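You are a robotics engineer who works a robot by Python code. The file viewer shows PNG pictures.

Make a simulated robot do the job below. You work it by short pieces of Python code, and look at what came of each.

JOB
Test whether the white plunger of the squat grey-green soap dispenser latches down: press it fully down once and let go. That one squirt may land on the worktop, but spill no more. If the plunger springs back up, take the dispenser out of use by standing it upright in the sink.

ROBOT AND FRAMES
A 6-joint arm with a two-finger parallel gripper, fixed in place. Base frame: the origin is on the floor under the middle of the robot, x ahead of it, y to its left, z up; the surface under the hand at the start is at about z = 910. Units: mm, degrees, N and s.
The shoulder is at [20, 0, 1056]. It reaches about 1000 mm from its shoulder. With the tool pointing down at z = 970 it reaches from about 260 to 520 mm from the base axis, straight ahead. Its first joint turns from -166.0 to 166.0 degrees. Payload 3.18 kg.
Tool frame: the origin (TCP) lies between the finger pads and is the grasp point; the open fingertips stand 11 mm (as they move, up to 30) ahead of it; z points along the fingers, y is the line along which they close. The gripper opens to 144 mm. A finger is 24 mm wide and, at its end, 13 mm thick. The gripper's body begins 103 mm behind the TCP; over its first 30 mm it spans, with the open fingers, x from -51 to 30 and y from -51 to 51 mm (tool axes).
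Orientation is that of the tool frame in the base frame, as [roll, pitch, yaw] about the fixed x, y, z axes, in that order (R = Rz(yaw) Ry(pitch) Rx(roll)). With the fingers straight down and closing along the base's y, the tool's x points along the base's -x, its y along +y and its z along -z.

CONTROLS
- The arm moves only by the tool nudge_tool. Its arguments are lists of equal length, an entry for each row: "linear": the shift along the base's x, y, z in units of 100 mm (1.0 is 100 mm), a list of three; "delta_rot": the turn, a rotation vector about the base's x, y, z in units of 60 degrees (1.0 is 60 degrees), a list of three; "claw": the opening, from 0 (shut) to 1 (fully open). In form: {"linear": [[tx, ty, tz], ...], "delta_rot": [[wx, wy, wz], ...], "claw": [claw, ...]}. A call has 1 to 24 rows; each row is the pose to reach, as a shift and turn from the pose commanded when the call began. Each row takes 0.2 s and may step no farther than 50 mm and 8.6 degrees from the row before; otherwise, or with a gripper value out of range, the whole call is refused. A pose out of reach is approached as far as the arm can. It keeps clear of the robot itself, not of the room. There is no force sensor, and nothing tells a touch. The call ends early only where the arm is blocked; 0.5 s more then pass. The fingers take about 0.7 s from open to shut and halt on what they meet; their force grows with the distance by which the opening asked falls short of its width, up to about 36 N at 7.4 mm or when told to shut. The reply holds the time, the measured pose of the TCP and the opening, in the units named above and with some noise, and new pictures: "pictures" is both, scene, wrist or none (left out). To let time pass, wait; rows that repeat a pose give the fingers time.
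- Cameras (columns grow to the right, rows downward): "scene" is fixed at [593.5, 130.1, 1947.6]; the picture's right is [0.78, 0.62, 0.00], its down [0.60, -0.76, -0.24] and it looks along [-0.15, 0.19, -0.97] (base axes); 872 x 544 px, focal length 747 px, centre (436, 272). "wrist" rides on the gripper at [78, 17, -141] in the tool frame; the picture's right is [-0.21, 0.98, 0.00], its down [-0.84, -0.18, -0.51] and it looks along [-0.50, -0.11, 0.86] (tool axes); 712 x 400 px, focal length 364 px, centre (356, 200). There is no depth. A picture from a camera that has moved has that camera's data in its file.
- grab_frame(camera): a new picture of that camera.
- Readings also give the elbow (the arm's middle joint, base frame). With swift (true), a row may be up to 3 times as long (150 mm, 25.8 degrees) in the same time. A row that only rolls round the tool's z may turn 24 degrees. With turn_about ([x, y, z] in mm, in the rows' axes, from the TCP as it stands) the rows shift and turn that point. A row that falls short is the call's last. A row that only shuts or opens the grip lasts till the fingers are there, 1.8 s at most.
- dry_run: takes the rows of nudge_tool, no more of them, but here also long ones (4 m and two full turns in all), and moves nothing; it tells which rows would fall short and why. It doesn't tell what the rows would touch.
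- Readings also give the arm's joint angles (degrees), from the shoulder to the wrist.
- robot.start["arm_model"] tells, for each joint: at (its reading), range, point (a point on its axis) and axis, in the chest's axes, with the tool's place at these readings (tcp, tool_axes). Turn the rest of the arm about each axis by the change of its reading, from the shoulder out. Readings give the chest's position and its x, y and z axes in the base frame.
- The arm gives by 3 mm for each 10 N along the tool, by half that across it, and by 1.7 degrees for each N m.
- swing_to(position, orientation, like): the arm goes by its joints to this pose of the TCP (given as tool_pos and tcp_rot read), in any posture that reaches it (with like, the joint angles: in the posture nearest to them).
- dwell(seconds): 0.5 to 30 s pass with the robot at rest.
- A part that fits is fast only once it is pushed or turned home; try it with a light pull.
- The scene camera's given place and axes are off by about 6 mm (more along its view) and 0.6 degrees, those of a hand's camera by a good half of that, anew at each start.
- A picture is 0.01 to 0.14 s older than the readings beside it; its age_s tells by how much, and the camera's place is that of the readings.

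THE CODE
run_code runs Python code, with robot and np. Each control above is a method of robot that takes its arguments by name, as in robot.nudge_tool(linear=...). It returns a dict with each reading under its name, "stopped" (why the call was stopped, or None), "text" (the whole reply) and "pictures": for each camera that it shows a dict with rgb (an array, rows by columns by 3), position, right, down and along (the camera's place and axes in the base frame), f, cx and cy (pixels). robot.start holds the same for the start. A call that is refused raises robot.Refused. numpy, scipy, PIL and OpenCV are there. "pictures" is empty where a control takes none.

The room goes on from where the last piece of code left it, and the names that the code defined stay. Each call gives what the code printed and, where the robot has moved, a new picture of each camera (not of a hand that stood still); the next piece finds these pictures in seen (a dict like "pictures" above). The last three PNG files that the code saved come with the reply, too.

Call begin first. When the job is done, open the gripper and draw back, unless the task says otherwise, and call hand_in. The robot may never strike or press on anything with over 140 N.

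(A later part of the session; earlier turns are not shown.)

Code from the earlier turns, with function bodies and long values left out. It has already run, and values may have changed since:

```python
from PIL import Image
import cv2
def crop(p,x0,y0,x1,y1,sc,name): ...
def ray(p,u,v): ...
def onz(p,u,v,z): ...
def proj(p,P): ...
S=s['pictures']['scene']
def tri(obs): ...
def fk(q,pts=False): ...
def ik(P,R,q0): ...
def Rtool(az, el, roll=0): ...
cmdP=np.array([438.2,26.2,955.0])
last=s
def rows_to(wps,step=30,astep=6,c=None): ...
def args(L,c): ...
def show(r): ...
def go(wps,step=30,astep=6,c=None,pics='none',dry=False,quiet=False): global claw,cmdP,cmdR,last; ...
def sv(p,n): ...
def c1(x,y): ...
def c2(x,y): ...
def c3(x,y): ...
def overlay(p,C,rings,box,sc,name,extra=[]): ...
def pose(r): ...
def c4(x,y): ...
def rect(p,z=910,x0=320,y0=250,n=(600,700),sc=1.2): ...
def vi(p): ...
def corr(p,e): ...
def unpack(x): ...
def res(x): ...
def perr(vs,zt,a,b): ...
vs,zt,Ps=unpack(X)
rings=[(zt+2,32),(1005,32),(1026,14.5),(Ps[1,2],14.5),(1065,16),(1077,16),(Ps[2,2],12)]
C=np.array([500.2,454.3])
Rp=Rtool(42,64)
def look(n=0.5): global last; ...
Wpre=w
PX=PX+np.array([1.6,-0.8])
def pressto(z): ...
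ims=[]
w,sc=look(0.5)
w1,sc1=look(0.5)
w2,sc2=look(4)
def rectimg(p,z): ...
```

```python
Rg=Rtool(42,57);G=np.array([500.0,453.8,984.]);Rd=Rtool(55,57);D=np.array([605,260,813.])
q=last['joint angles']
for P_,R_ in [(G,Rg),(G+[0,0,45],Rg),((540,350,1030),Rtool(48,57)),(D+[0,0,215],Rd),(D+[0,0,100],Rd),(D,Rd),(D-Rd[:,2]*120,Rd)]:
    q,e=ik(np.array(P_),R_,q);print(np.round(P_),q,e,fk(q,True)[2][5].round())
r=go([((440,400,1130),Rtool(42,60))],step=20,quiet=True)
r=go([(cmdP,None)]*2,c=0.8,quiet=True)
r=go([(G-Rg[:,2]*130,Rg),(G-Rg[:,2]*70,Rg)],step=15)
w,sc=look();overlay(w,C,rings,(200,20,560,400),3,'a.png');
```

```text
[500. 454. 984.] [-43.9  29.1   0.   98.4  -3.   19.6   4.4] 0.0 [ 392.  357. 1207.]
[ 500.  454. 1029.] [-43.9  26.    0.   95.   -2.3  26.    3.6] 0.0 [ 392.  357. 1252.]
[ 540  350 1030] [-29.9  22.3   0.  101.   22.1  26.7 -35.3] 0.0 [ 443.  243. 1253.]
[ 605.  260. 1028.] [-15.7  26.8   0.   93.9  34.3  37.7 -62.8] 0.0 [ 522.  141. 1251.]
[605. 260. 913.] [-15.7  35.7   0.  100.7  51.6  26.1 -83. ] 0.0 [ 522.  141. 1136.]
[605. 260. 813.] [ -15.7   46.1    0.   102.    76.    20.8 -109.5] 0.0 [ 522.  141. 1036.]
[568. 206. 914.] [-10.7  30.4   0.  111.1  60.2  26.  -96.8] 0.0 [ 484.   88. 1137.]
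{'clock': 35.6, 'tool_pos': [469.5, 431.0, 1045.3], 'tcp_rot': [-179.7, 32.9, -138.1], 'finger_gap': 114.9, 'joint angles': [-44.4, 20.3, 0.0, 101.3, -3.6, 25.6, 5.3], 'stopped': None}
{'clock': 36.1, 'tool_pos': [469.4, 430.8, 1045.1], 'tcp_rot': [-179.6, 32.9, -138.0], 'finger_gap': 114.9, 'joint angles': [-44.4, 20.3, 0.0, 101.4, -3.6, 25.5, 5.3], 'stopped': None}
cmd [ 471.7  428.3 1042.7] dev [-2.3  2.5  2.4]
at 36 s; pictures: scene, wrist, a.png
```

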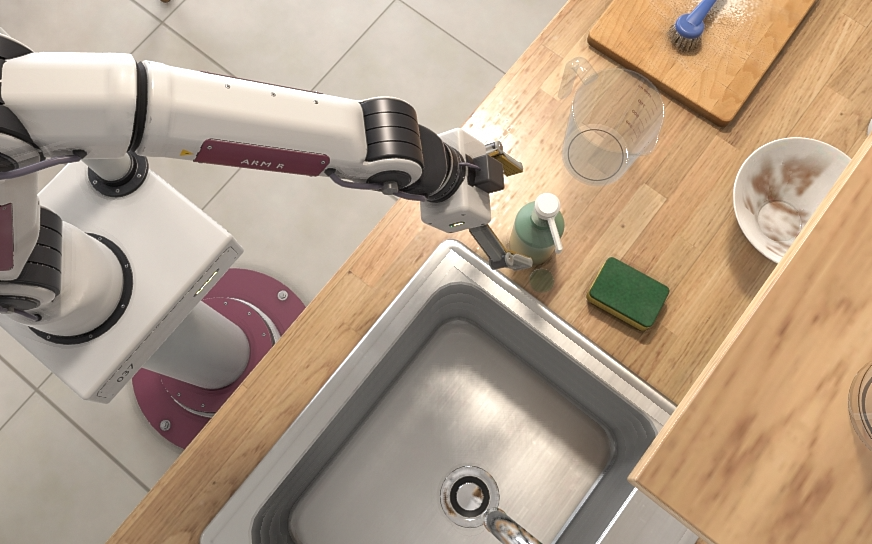

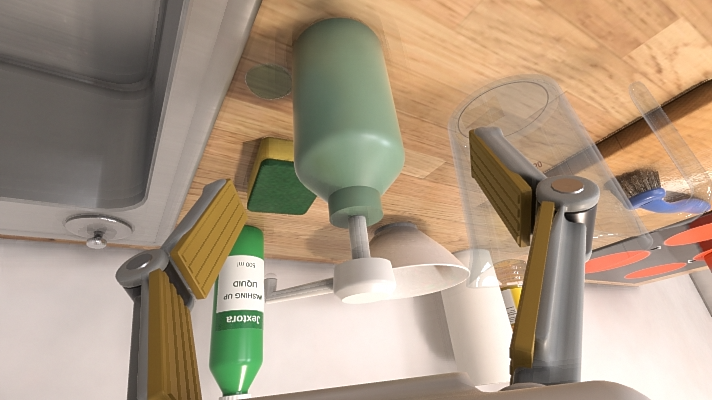

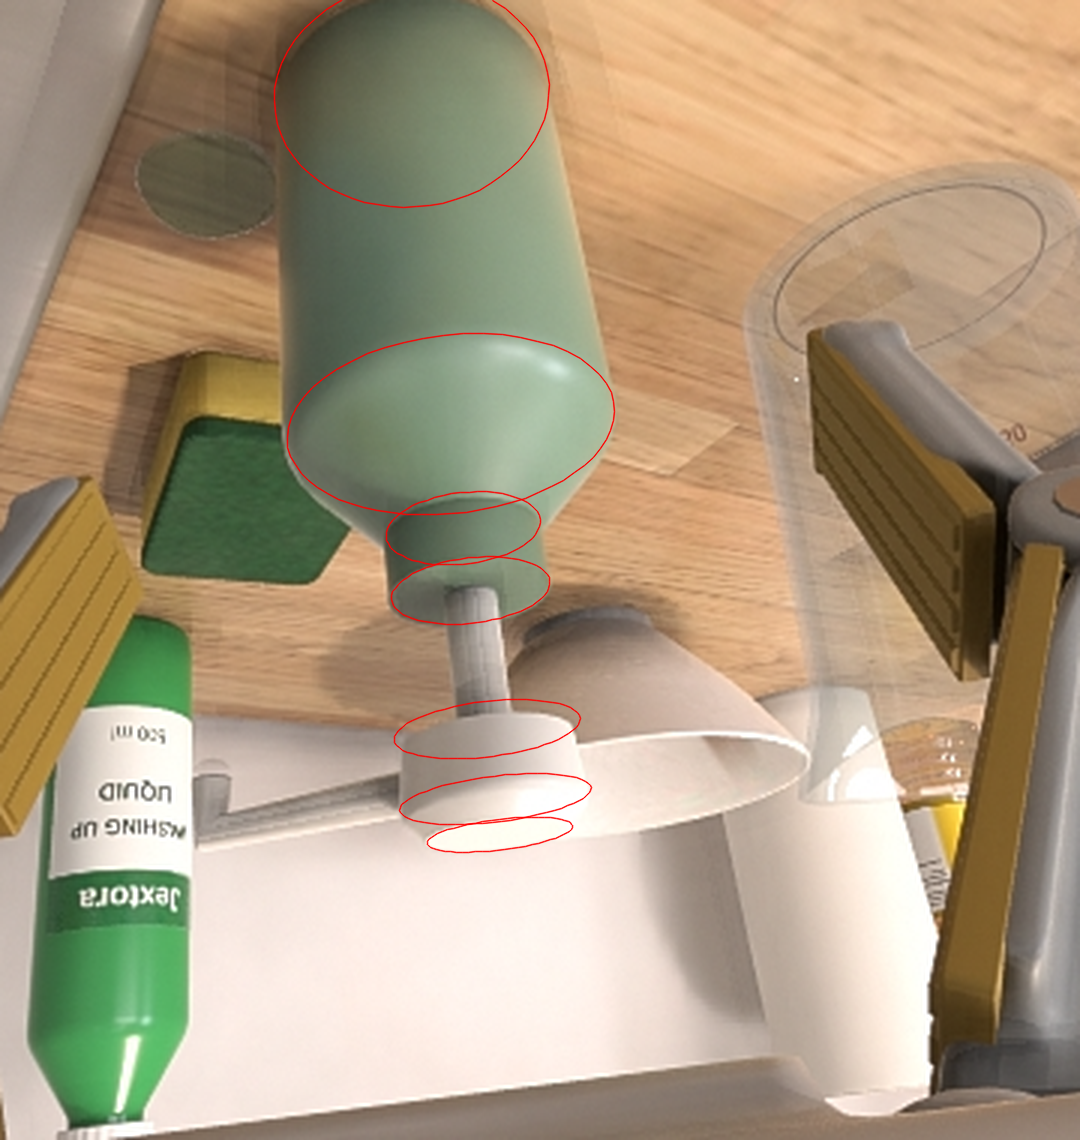

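```python
G2=G+[1.5,-1.5,-1]
r=go([(G2-Rg[:,2]*20,Rg)],step=10,quiet=True)
w,sc=look();P,R=pose(last);print('head in tool',R.T@(np.r_[C,1082.5]-P),'axis',R.T@(np.r_[C,984]-P))
crop(sc,440,130,620,310,5,'a.png')
```

```text
{'clock': 38.2, 'tool_pos': [490.6, 447.5, 1001.6], 'tcp_rot': [-179.6, 32.9, -138.0], 'finger_gap': 114.9, 'joint angles': [-44.0, 26.6, 0.0, 99.4, -3.7, 21.1, 5.2], 'stopped': None}
cmd [493.4 445.  999.8] dev [-2.8  2.5  1.8]
head in tool [-53.75316529  -1.80013217 -61.56757869] axis [-0.25048197 -1.22276409 21.13296256]
at 38 s; pictures: scene, wrist, a.png
```

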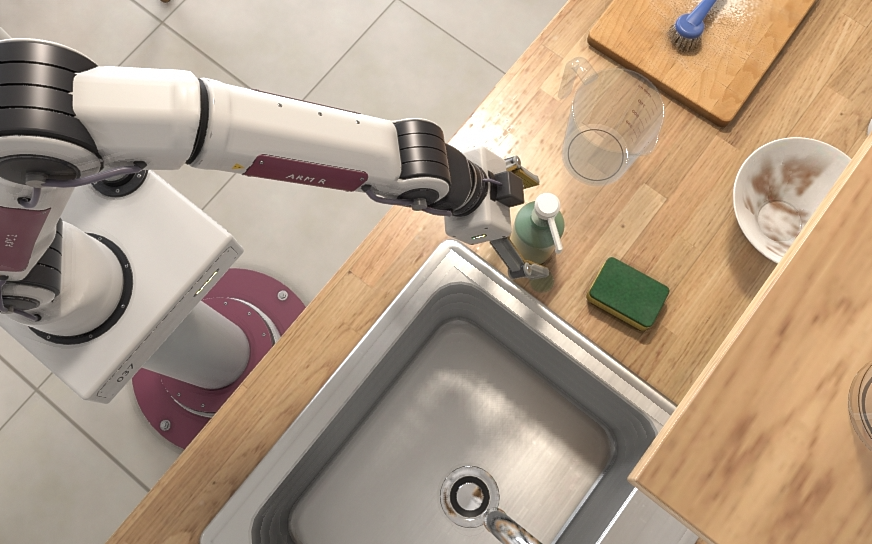

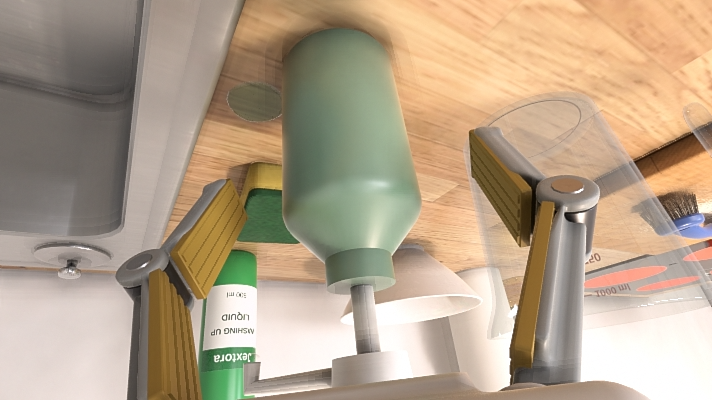

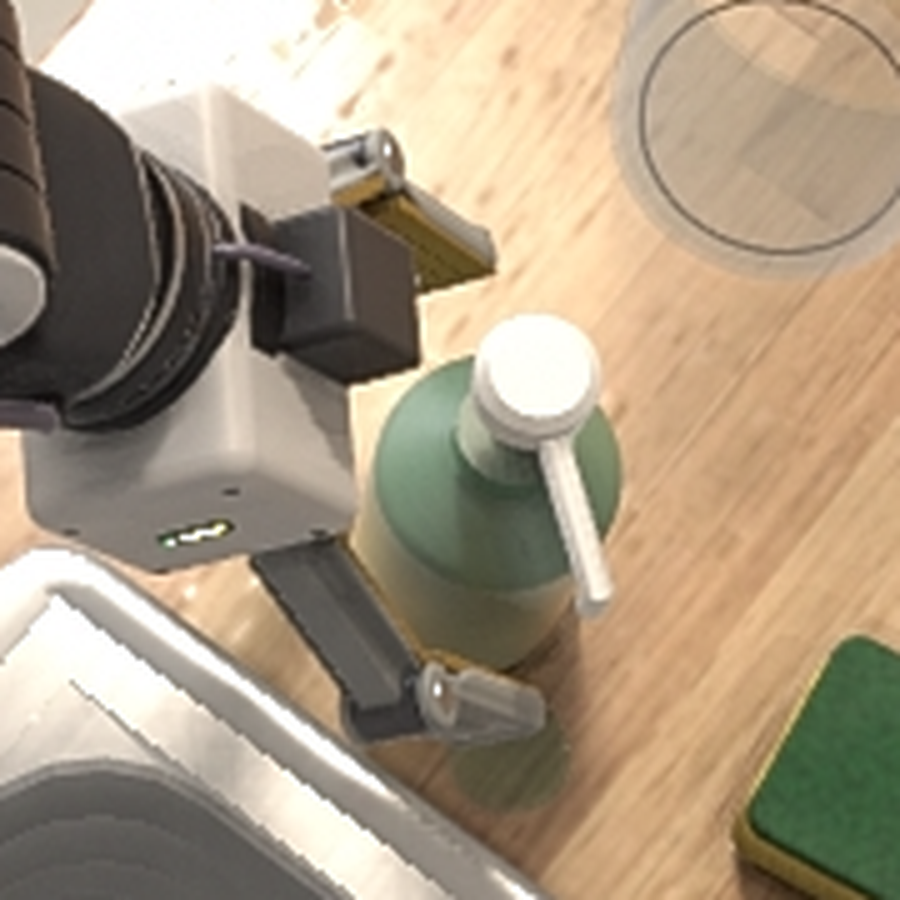

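```python
G3=G2+[0.7,-0.7,0]-Rg[:,2]*1
r=go([(G3,Rg)],step=7,quiet=True)
w,sc=look();P,R=pose(last);print('head in tool',R.T@(np.r_[C,1082.5]-P),'axis',R.T@(np.r_[C,984]-P))
crop(sc,440,130,620,310,5,'a.png')
r=go([(cmdP,None)]*2,c=0.53,quiet=True)
w,sc=look();crop(sc,440,130,620,310,5,'b.png')
```

```text
{'clock': 39.9, 'tool_pos': [500.7, 451.7, 985.5], 'tcp_rot': [-179.6, 32.9, -138.0], 'finger_gap': 114.9, 'joint angles': [-43.7, 29.0, 0.0, 98.3, -3.5, 19.8, 4.7], 'stopped': None}
cmd [501.8 451.2 983.8] dev [-1.1  0.5  1.7]
head in tool [-53.83666197   1.70329909 -80.71383153] axis [-0.33397865  2.28066717  1.98670973]
{'clock': 41.3, 'tool_pos': [500.7, 451.7, 985.5], 'tcp_rot': [-179.6, 32.9, -138.0], 'finger_gap': 76.8, 'joint angles': [-43.7, 29.0, 0.0, 98.3, -3.5, 19.8, 4.7], 'stopped': None}
cmd [501.8 451.2 983.8] dev [-1.1  0.5  1.7]
at 41 s; pictures: scene, wrist, a.png, b.png
```

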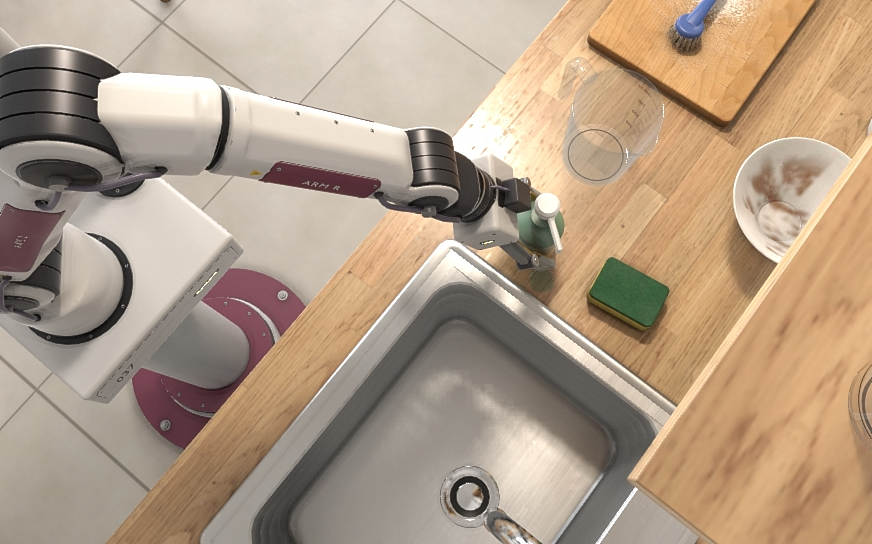

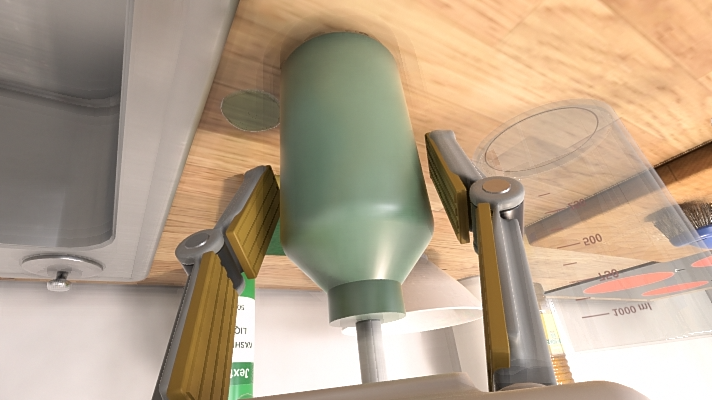

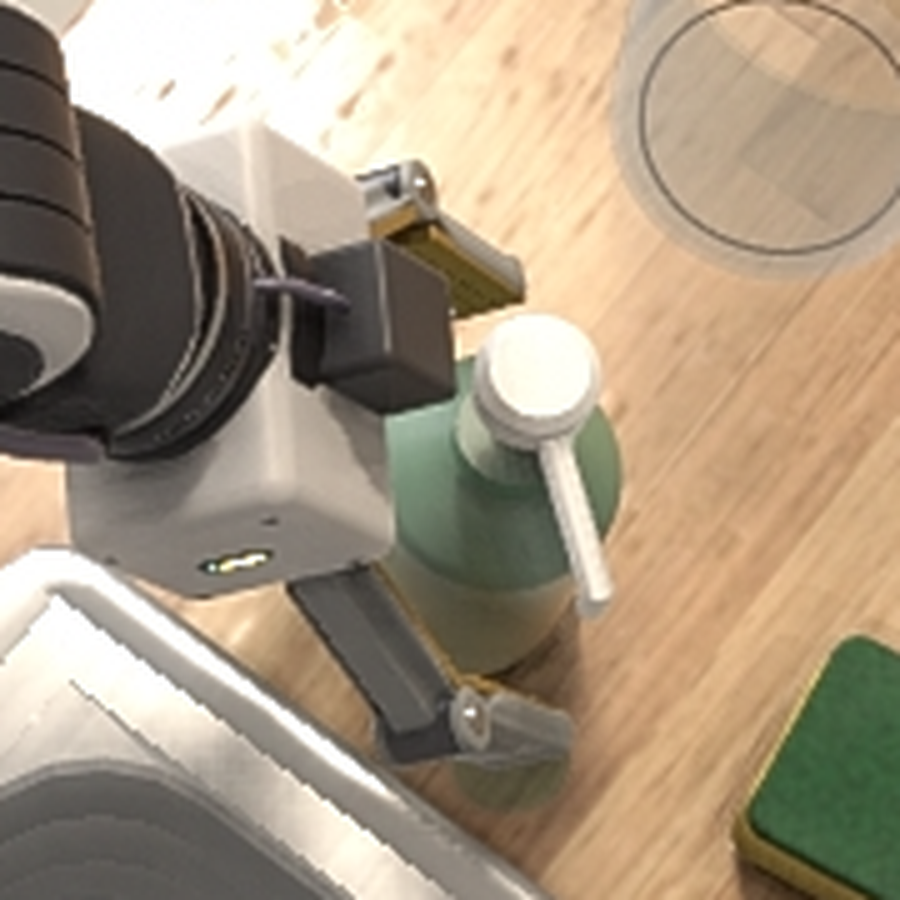

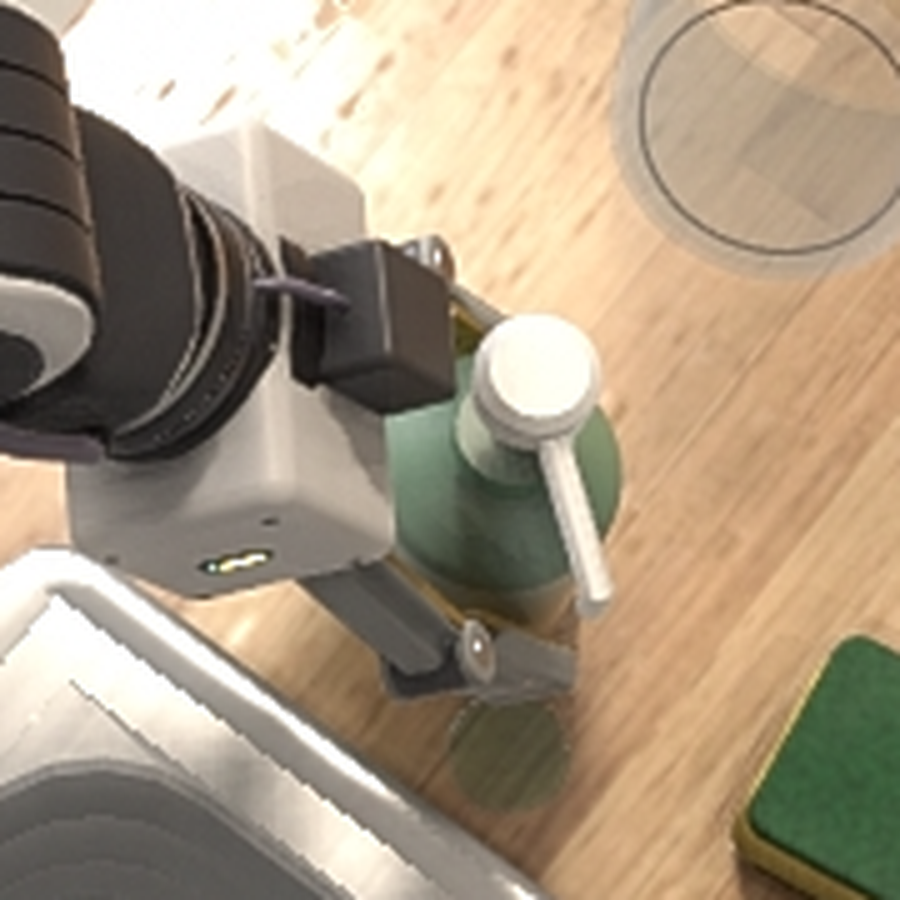

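```python
r=go([(cmdP,None)]*2,c=0.475,quiet=True)
r=go([(cmdP,None)]*3,c=0.40)
wg,sg=look();Pg,Rgm=pose(last)
r=go([(cmdP+[0,0,18],None)],step=6,quiet=True)
wl,sl=look()
Image.fromarray(np.hstack([wg['rgb'][:,160:560],wl['rgb'][:,160:560]]).astype(np.uint8)).resize((1600,800),Image.LANCZOS).save('a.png')
```

```text
{'clock': 43.5, 'tool_pos': [500.7, 451.9, 985.6], 'tcp_rot': [-179.7, 32.9, -138.0], 'finger_gap': 64.0, 'joint angles': [-43.7, 29.0, 0.0, 98.3, -3.5, 19.8, 4.7], 'stopped': None}
{'clock': 44.0, 'tool_pos': [500.7, 451.9, 985.6], 'tcp_rot': [-179.7, 32.9, -138.0], 'finger_gap': 64.0, 'joint angles': [-43.7, 29.0, 0.0, 98.3, -3.5, 19.8, 4.7], 'stopped': None}
cmd [501.8 451.2 983.8] dev [-1.1  0.7  1.8]
{'clock': 45.6, 'tool_pos': [501.1, 453.3, 1003.6], 'tcp_rot': [-179.7, 32.9, -138.0], 'finger_gap': 64.0, 'joint angles': [-43.8, 27.9, 0.0, 96.8, -3.2, 22.5, 4.5], 'stopped': None}
cmd [ 501.8  451.2 1001.8] dev [-0.7  2.1  1.8]
at 46 s; pictures: scene, wrist, a.png
```

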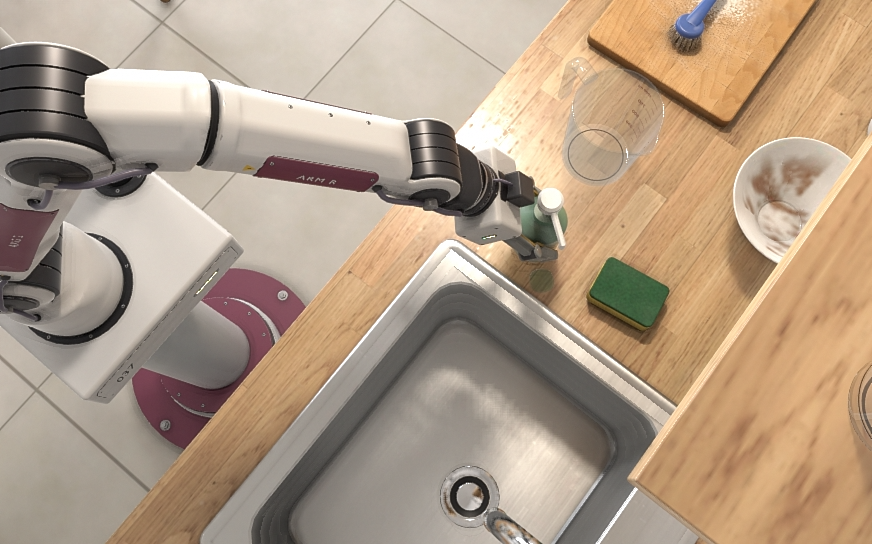

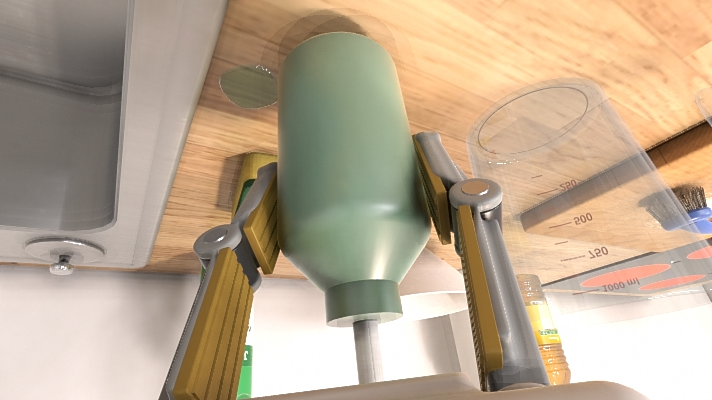

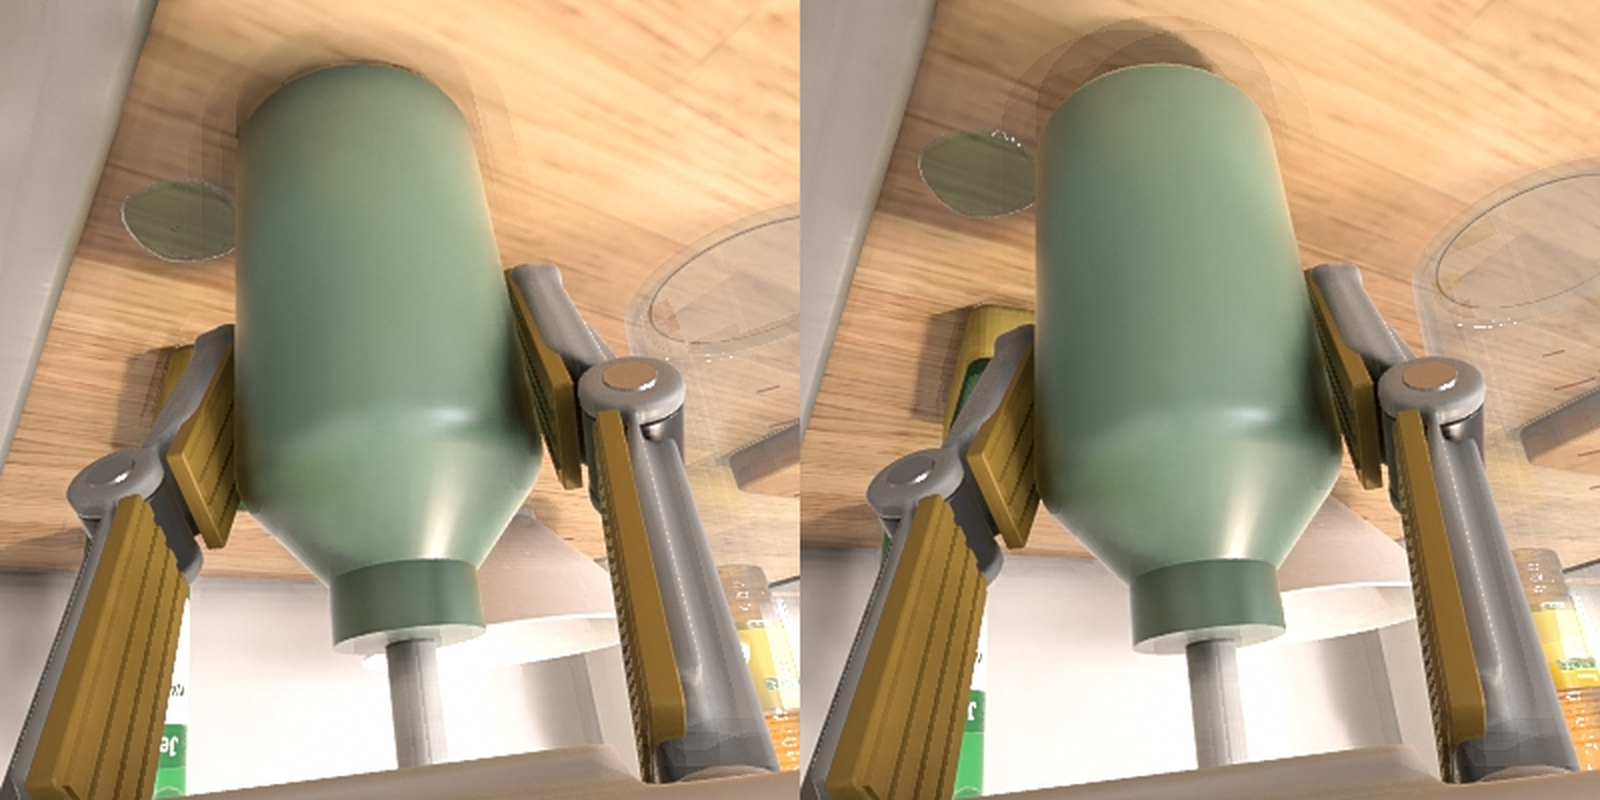

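```python
wp=[((501.8,451.2,1030),Rg),((540,340,1030),Rtool(48,57)),((595,265,1020),Rd)]
go(wp,step=15,astep=3,dry=True)
r=go(wp,step=15,astep=3,quiet=True)
w,sc=look()
```

```text
every row is in reach
{'clock': 50.0, 'tool_pos': [594.8, 264.0, 1020.7], 'tcp_rot': [180.0, 33.0, -124.7], 'finger_gap': 64.0, 'joint angles': [-16.4, 26.2, 0.0, 96.2, 35.5, 36.1, -63.9], 'stopped': None}
cmd [ 595.  265. 1020.] dev [-0.2 -1.   0.7]
at 50 s; pictures: scene, wrist
```

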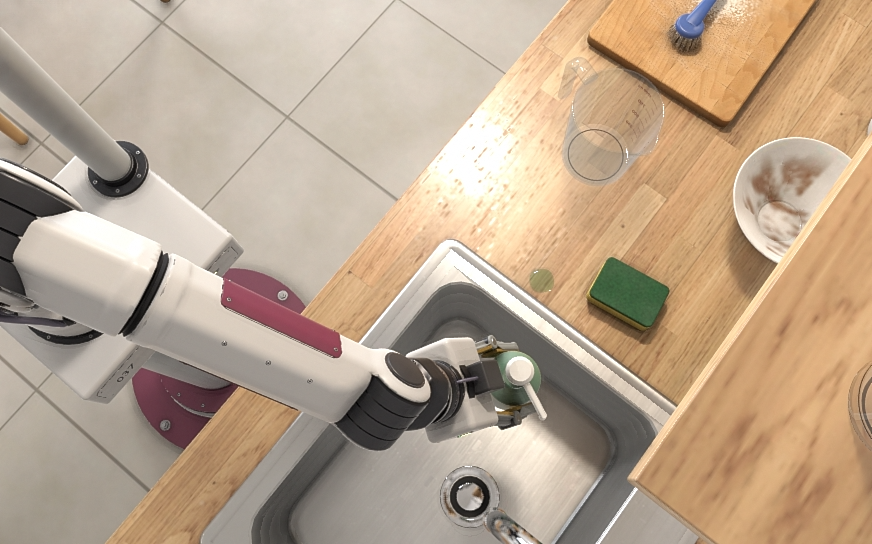

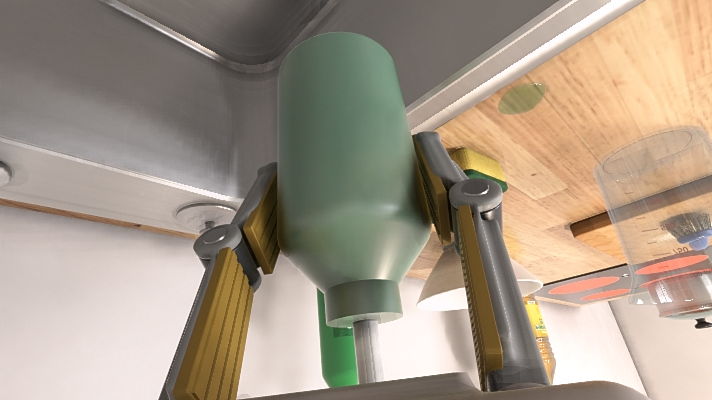

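```python
r=go([((603,262,950),Rd),((608,258,900),Rd)],step=15,quiet=True)
w,sc=look();sv(sc,'a.png')
if not r['stopped'] and np.linalg.norm(np.array(last['tool_pos'])-cmdP)<5:
    r=go([((608,258,838),Rd)],step=10,quiet=True)
    w,sc=look()
```

```text
{'clock': 52.7, 'tool_pos': [606.8, 258.2, 900.2], 'tcp_rot': [-180.0, 33.0, -124.8], 'finger_gap': 64.0, 'joint angles': [-15.4, 37.1, 0.0, 100.4, 53.7, 25.7, -85.7], 'stopped': None}
cmd [608. 258. 900.] dev [-1.2  0.2  0.2]
{'clock': 55.0, 'tool_pos': [607.4, 257.7, 838.5], 'tcp_rot': [179.9, 33.0, -124.8], 'finger_gap': 64.0, 'joint angles': [-15.4, 43.5, 0.0, 101.5, 68.6, 22.1, -102.0], 'stopped': None}
cmd [608. 258. 838.] dev [-0.6 -0.3  0.5]
at 55 s; pictures: scene, wrist, a.png
```

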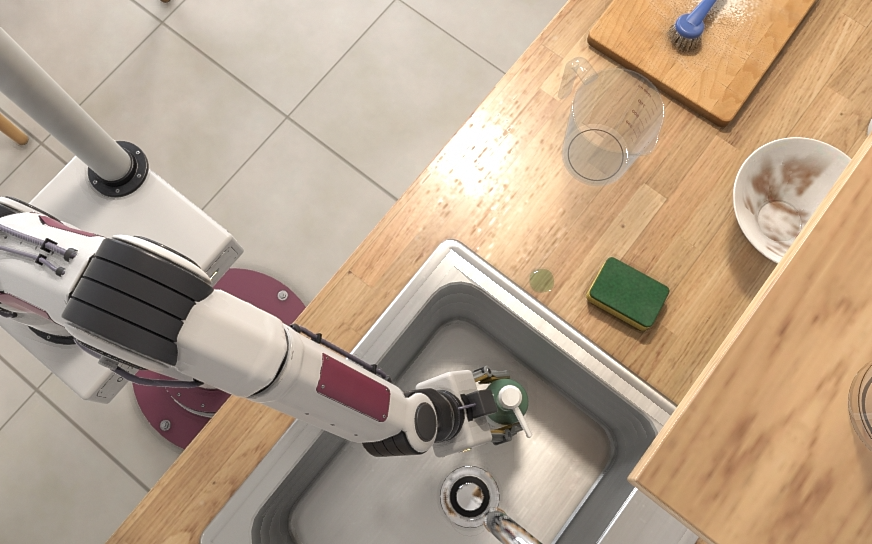

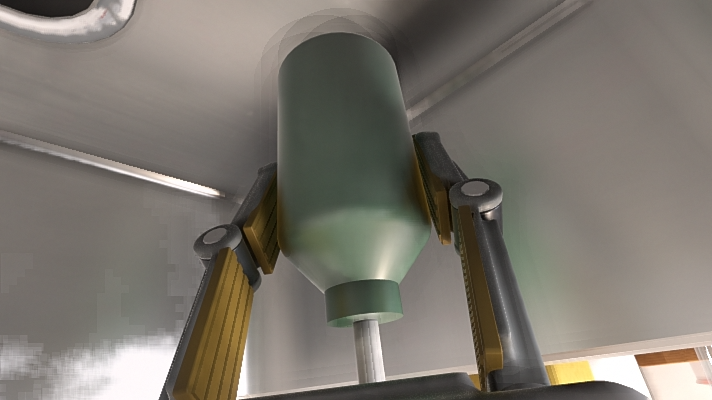

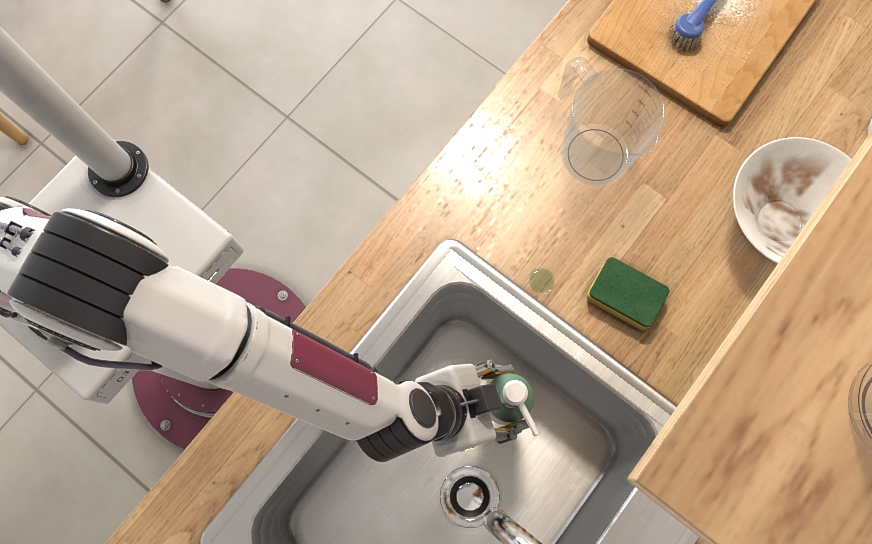

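```python
ims=[]
for z in (828,823,820,817,814,811,808,805):
    r=go([((608,258,z),Rd)],step=3,pics='wrist',quiet=True)
    d=r['tool_pos'][2]-z;print(z,r['tool_pos'],r['tcp_rot'],r['finger_gap'],round(d,1))
    ims.append(r['pictures']['wrist']['rgb'][:,250:450].astype(np.uint8))
    if d>2.6 or r['stopped']: break
Image.fromarray(np.hstack(ims)).save('a.png')
```

```text
828 [608.5, 258.7, 828.9] [179.9, 33.0, -125.0] 64.0 0.9
823 [607.6, 261.0, 823.4] [-180.0, 33.0, -124.8] 64.0 0.4
820 [607.6, 259.1, 821.8] [180.0, 33.1, -124.9] 64.0 1.8
817 [607.9, 259.2, 816.9] [180.0, 32.9, -124.8] 64.0 -0.1
814 [607.6, 258.7, 814.3] [179.9, 33.0, -124.7] 64.0 0.3
811 [607.6, 258.9, 814.2] [-179.8, 33.1, -124.9] 64.0 3.2
at 59 s; pictures: scene, wrist, a.png
```

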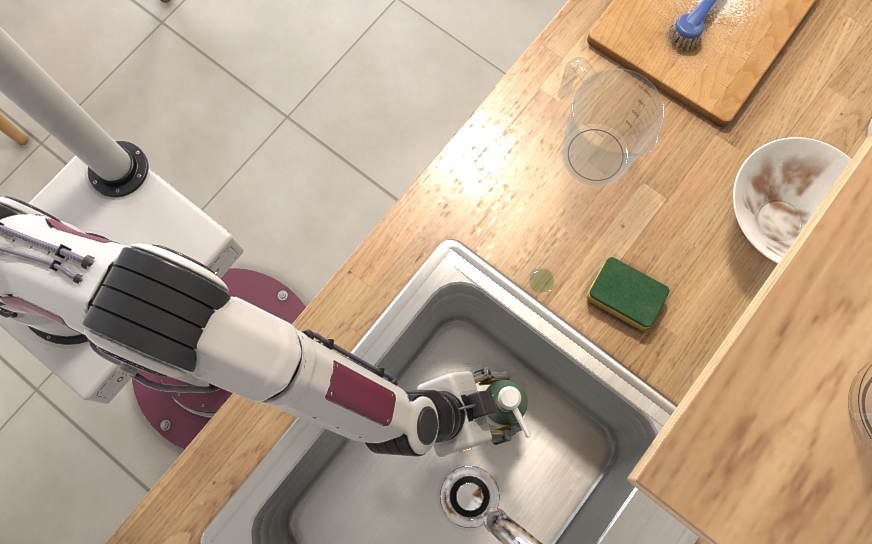

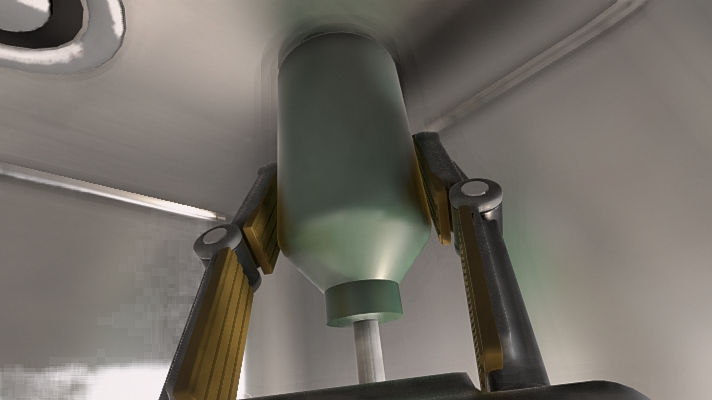

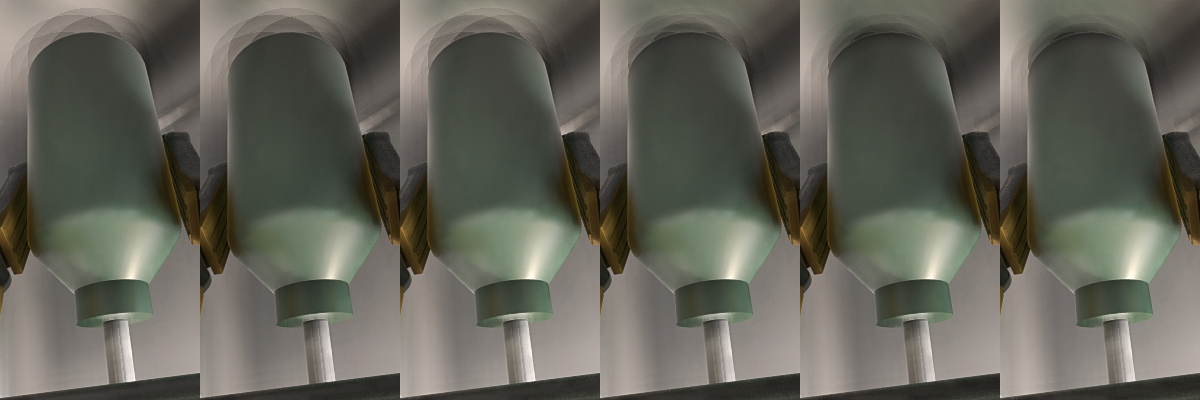

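```python
r=go([((608,258,812.5),Rd)],quiet=True)
r=go([(cmdP,None)]*2,c=0.47)
r=go([(cmdP,None)]*2,c=0.56,quiet=True)
r=go([(cmdP,None)]*2,c=0.72,quiet=True)
w,sc=look()
```

```text
{'clock': 60.0, 'tool_pos': [606.2, 259.6, 812.9], 'tcp_rot': [-179.7, 33.1, -124.8], 'finger_gap': 67.6, 'joint angles': [-15.6, 46.4, 0.0, 101.4, 75.1, 20.9, -108.9], 'stopped': None}
{'clock': 62.2, 'tool_pos': [606.8, 259.3, 814.3], 'tcp_rot': [-179.7, 33.1, -124.8], 'finger_gap': 103.4, 'joint angles': [-15.6, 46.4, 0.0, 101.4, 75.1, 20.9, -108.9], 'stopped': None}
cmd [608.  258.  812.5] dev [-1.2  1.3  1.8]
at 62 s; pictures: scene, wrist
```

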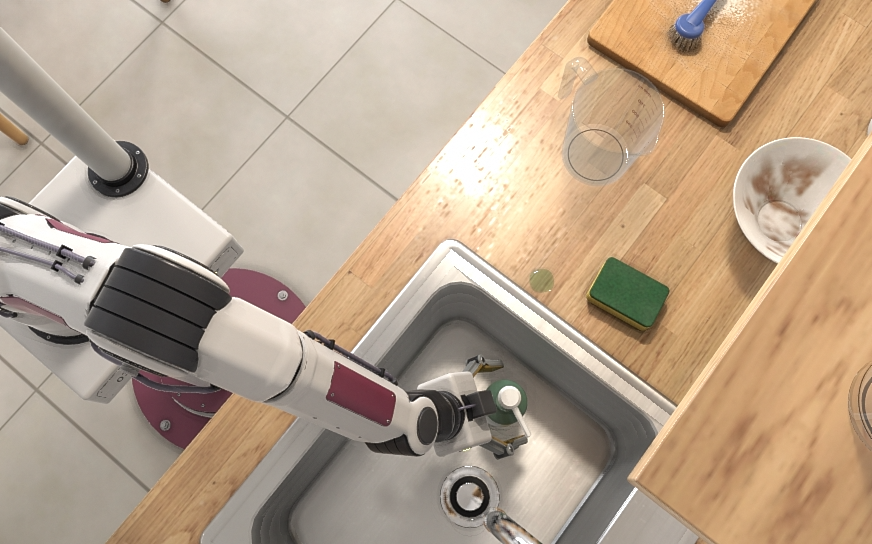

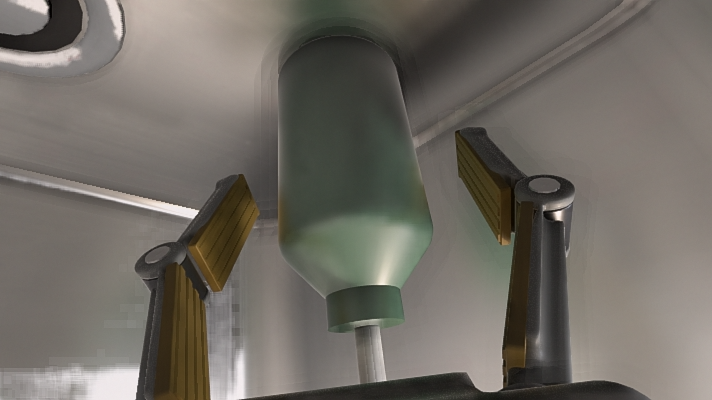

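```python
B=cmdP-Rd[:,2]*140
wp=[(B,Rd),((520,190,1000),Rtool(45,60))]
go(wp,step=15,dry=True)
r=go(wp,step=15,quiet=True)
r=go([((470,200,1040),Rtool(30,70))],step=20,astep=4,c=1.0,quiet=True)
w,sc=look(3)
Cn=(607,259);rn=[(z-171.5,rr) for z,rr in rings]
a=overlay(sc,Cn,[rn[0],rn[-1]],(450,340,590,470),6,None)
u,v=proj(w,(607,259,825)).astype(int);b=overlay(w,Cn,[rn[0],rn[-1]],(u-90,v-130,u+90,v+130),3,None)
Image.fromarray(np.hstack([a,b])).save('a.png')
Image.fromarray(np.hstack([S['rgb'][:340,480:].astype(np.uint8),sc['rgb'][:340,480:].astype(np.uint8)])).resize((1568,680),Image.LANCZOS).save('b.png')
```

```text
every row is in reach
{'clock': 70.5, 'tool_pos': [468.9, 203.3, 1041.9], 'tcp_rot': [-179.7, 20.1, -149.9], 'finger_gap': 143.3, 'joint angles': [-23.2, 8.5, 0.0, 113.8, 3.5, 37.6, -9.3], 'stopped': None}
cmd [ 470.  200. 1040.] dev [-1.1  3.3  1.9]
at 70 s; pictures: scene, wrist, a.png, b.png
```

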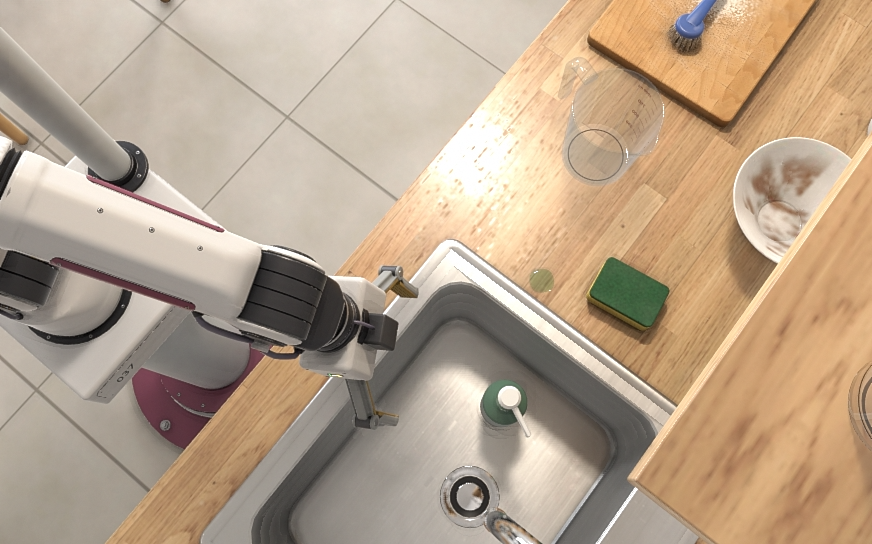

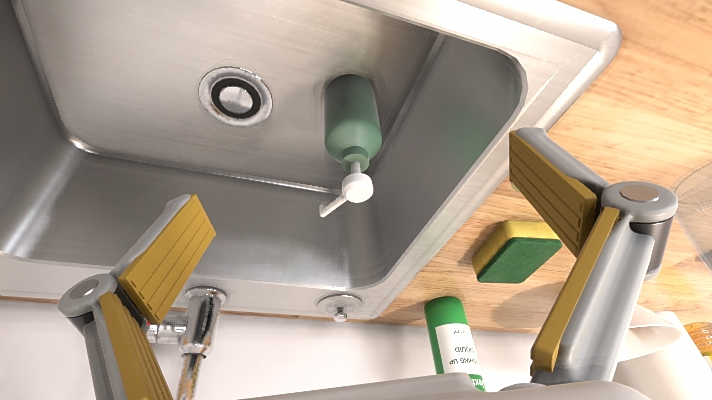

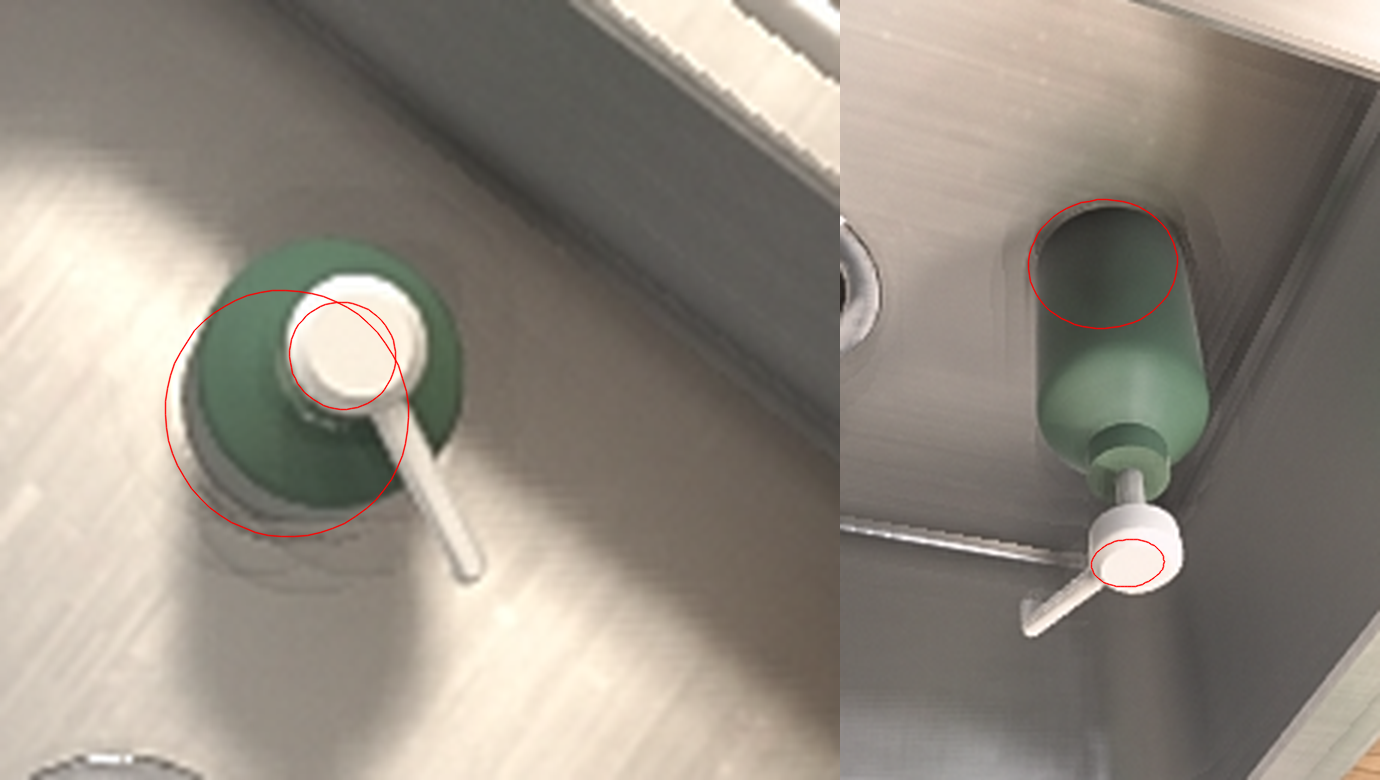

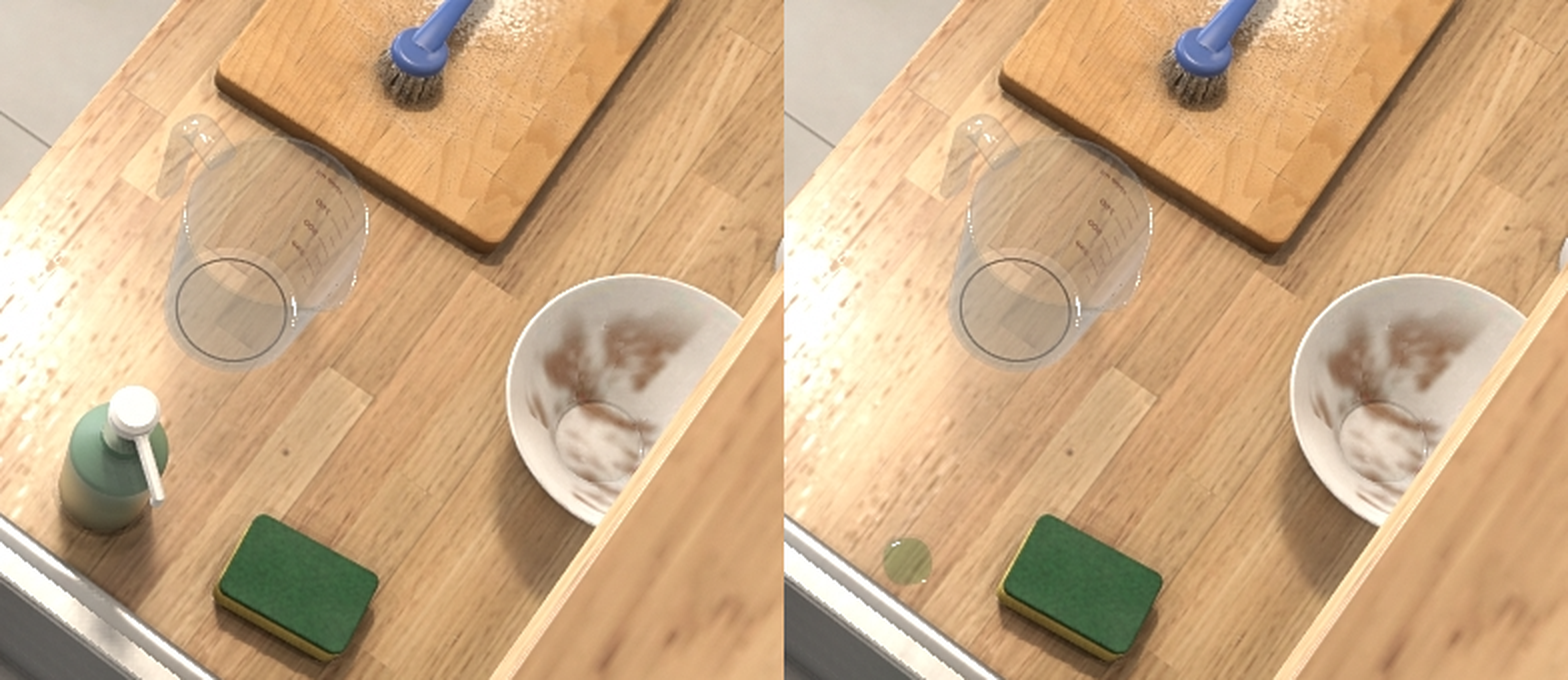

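Request:
hand_in()

```text
Handed in.
```

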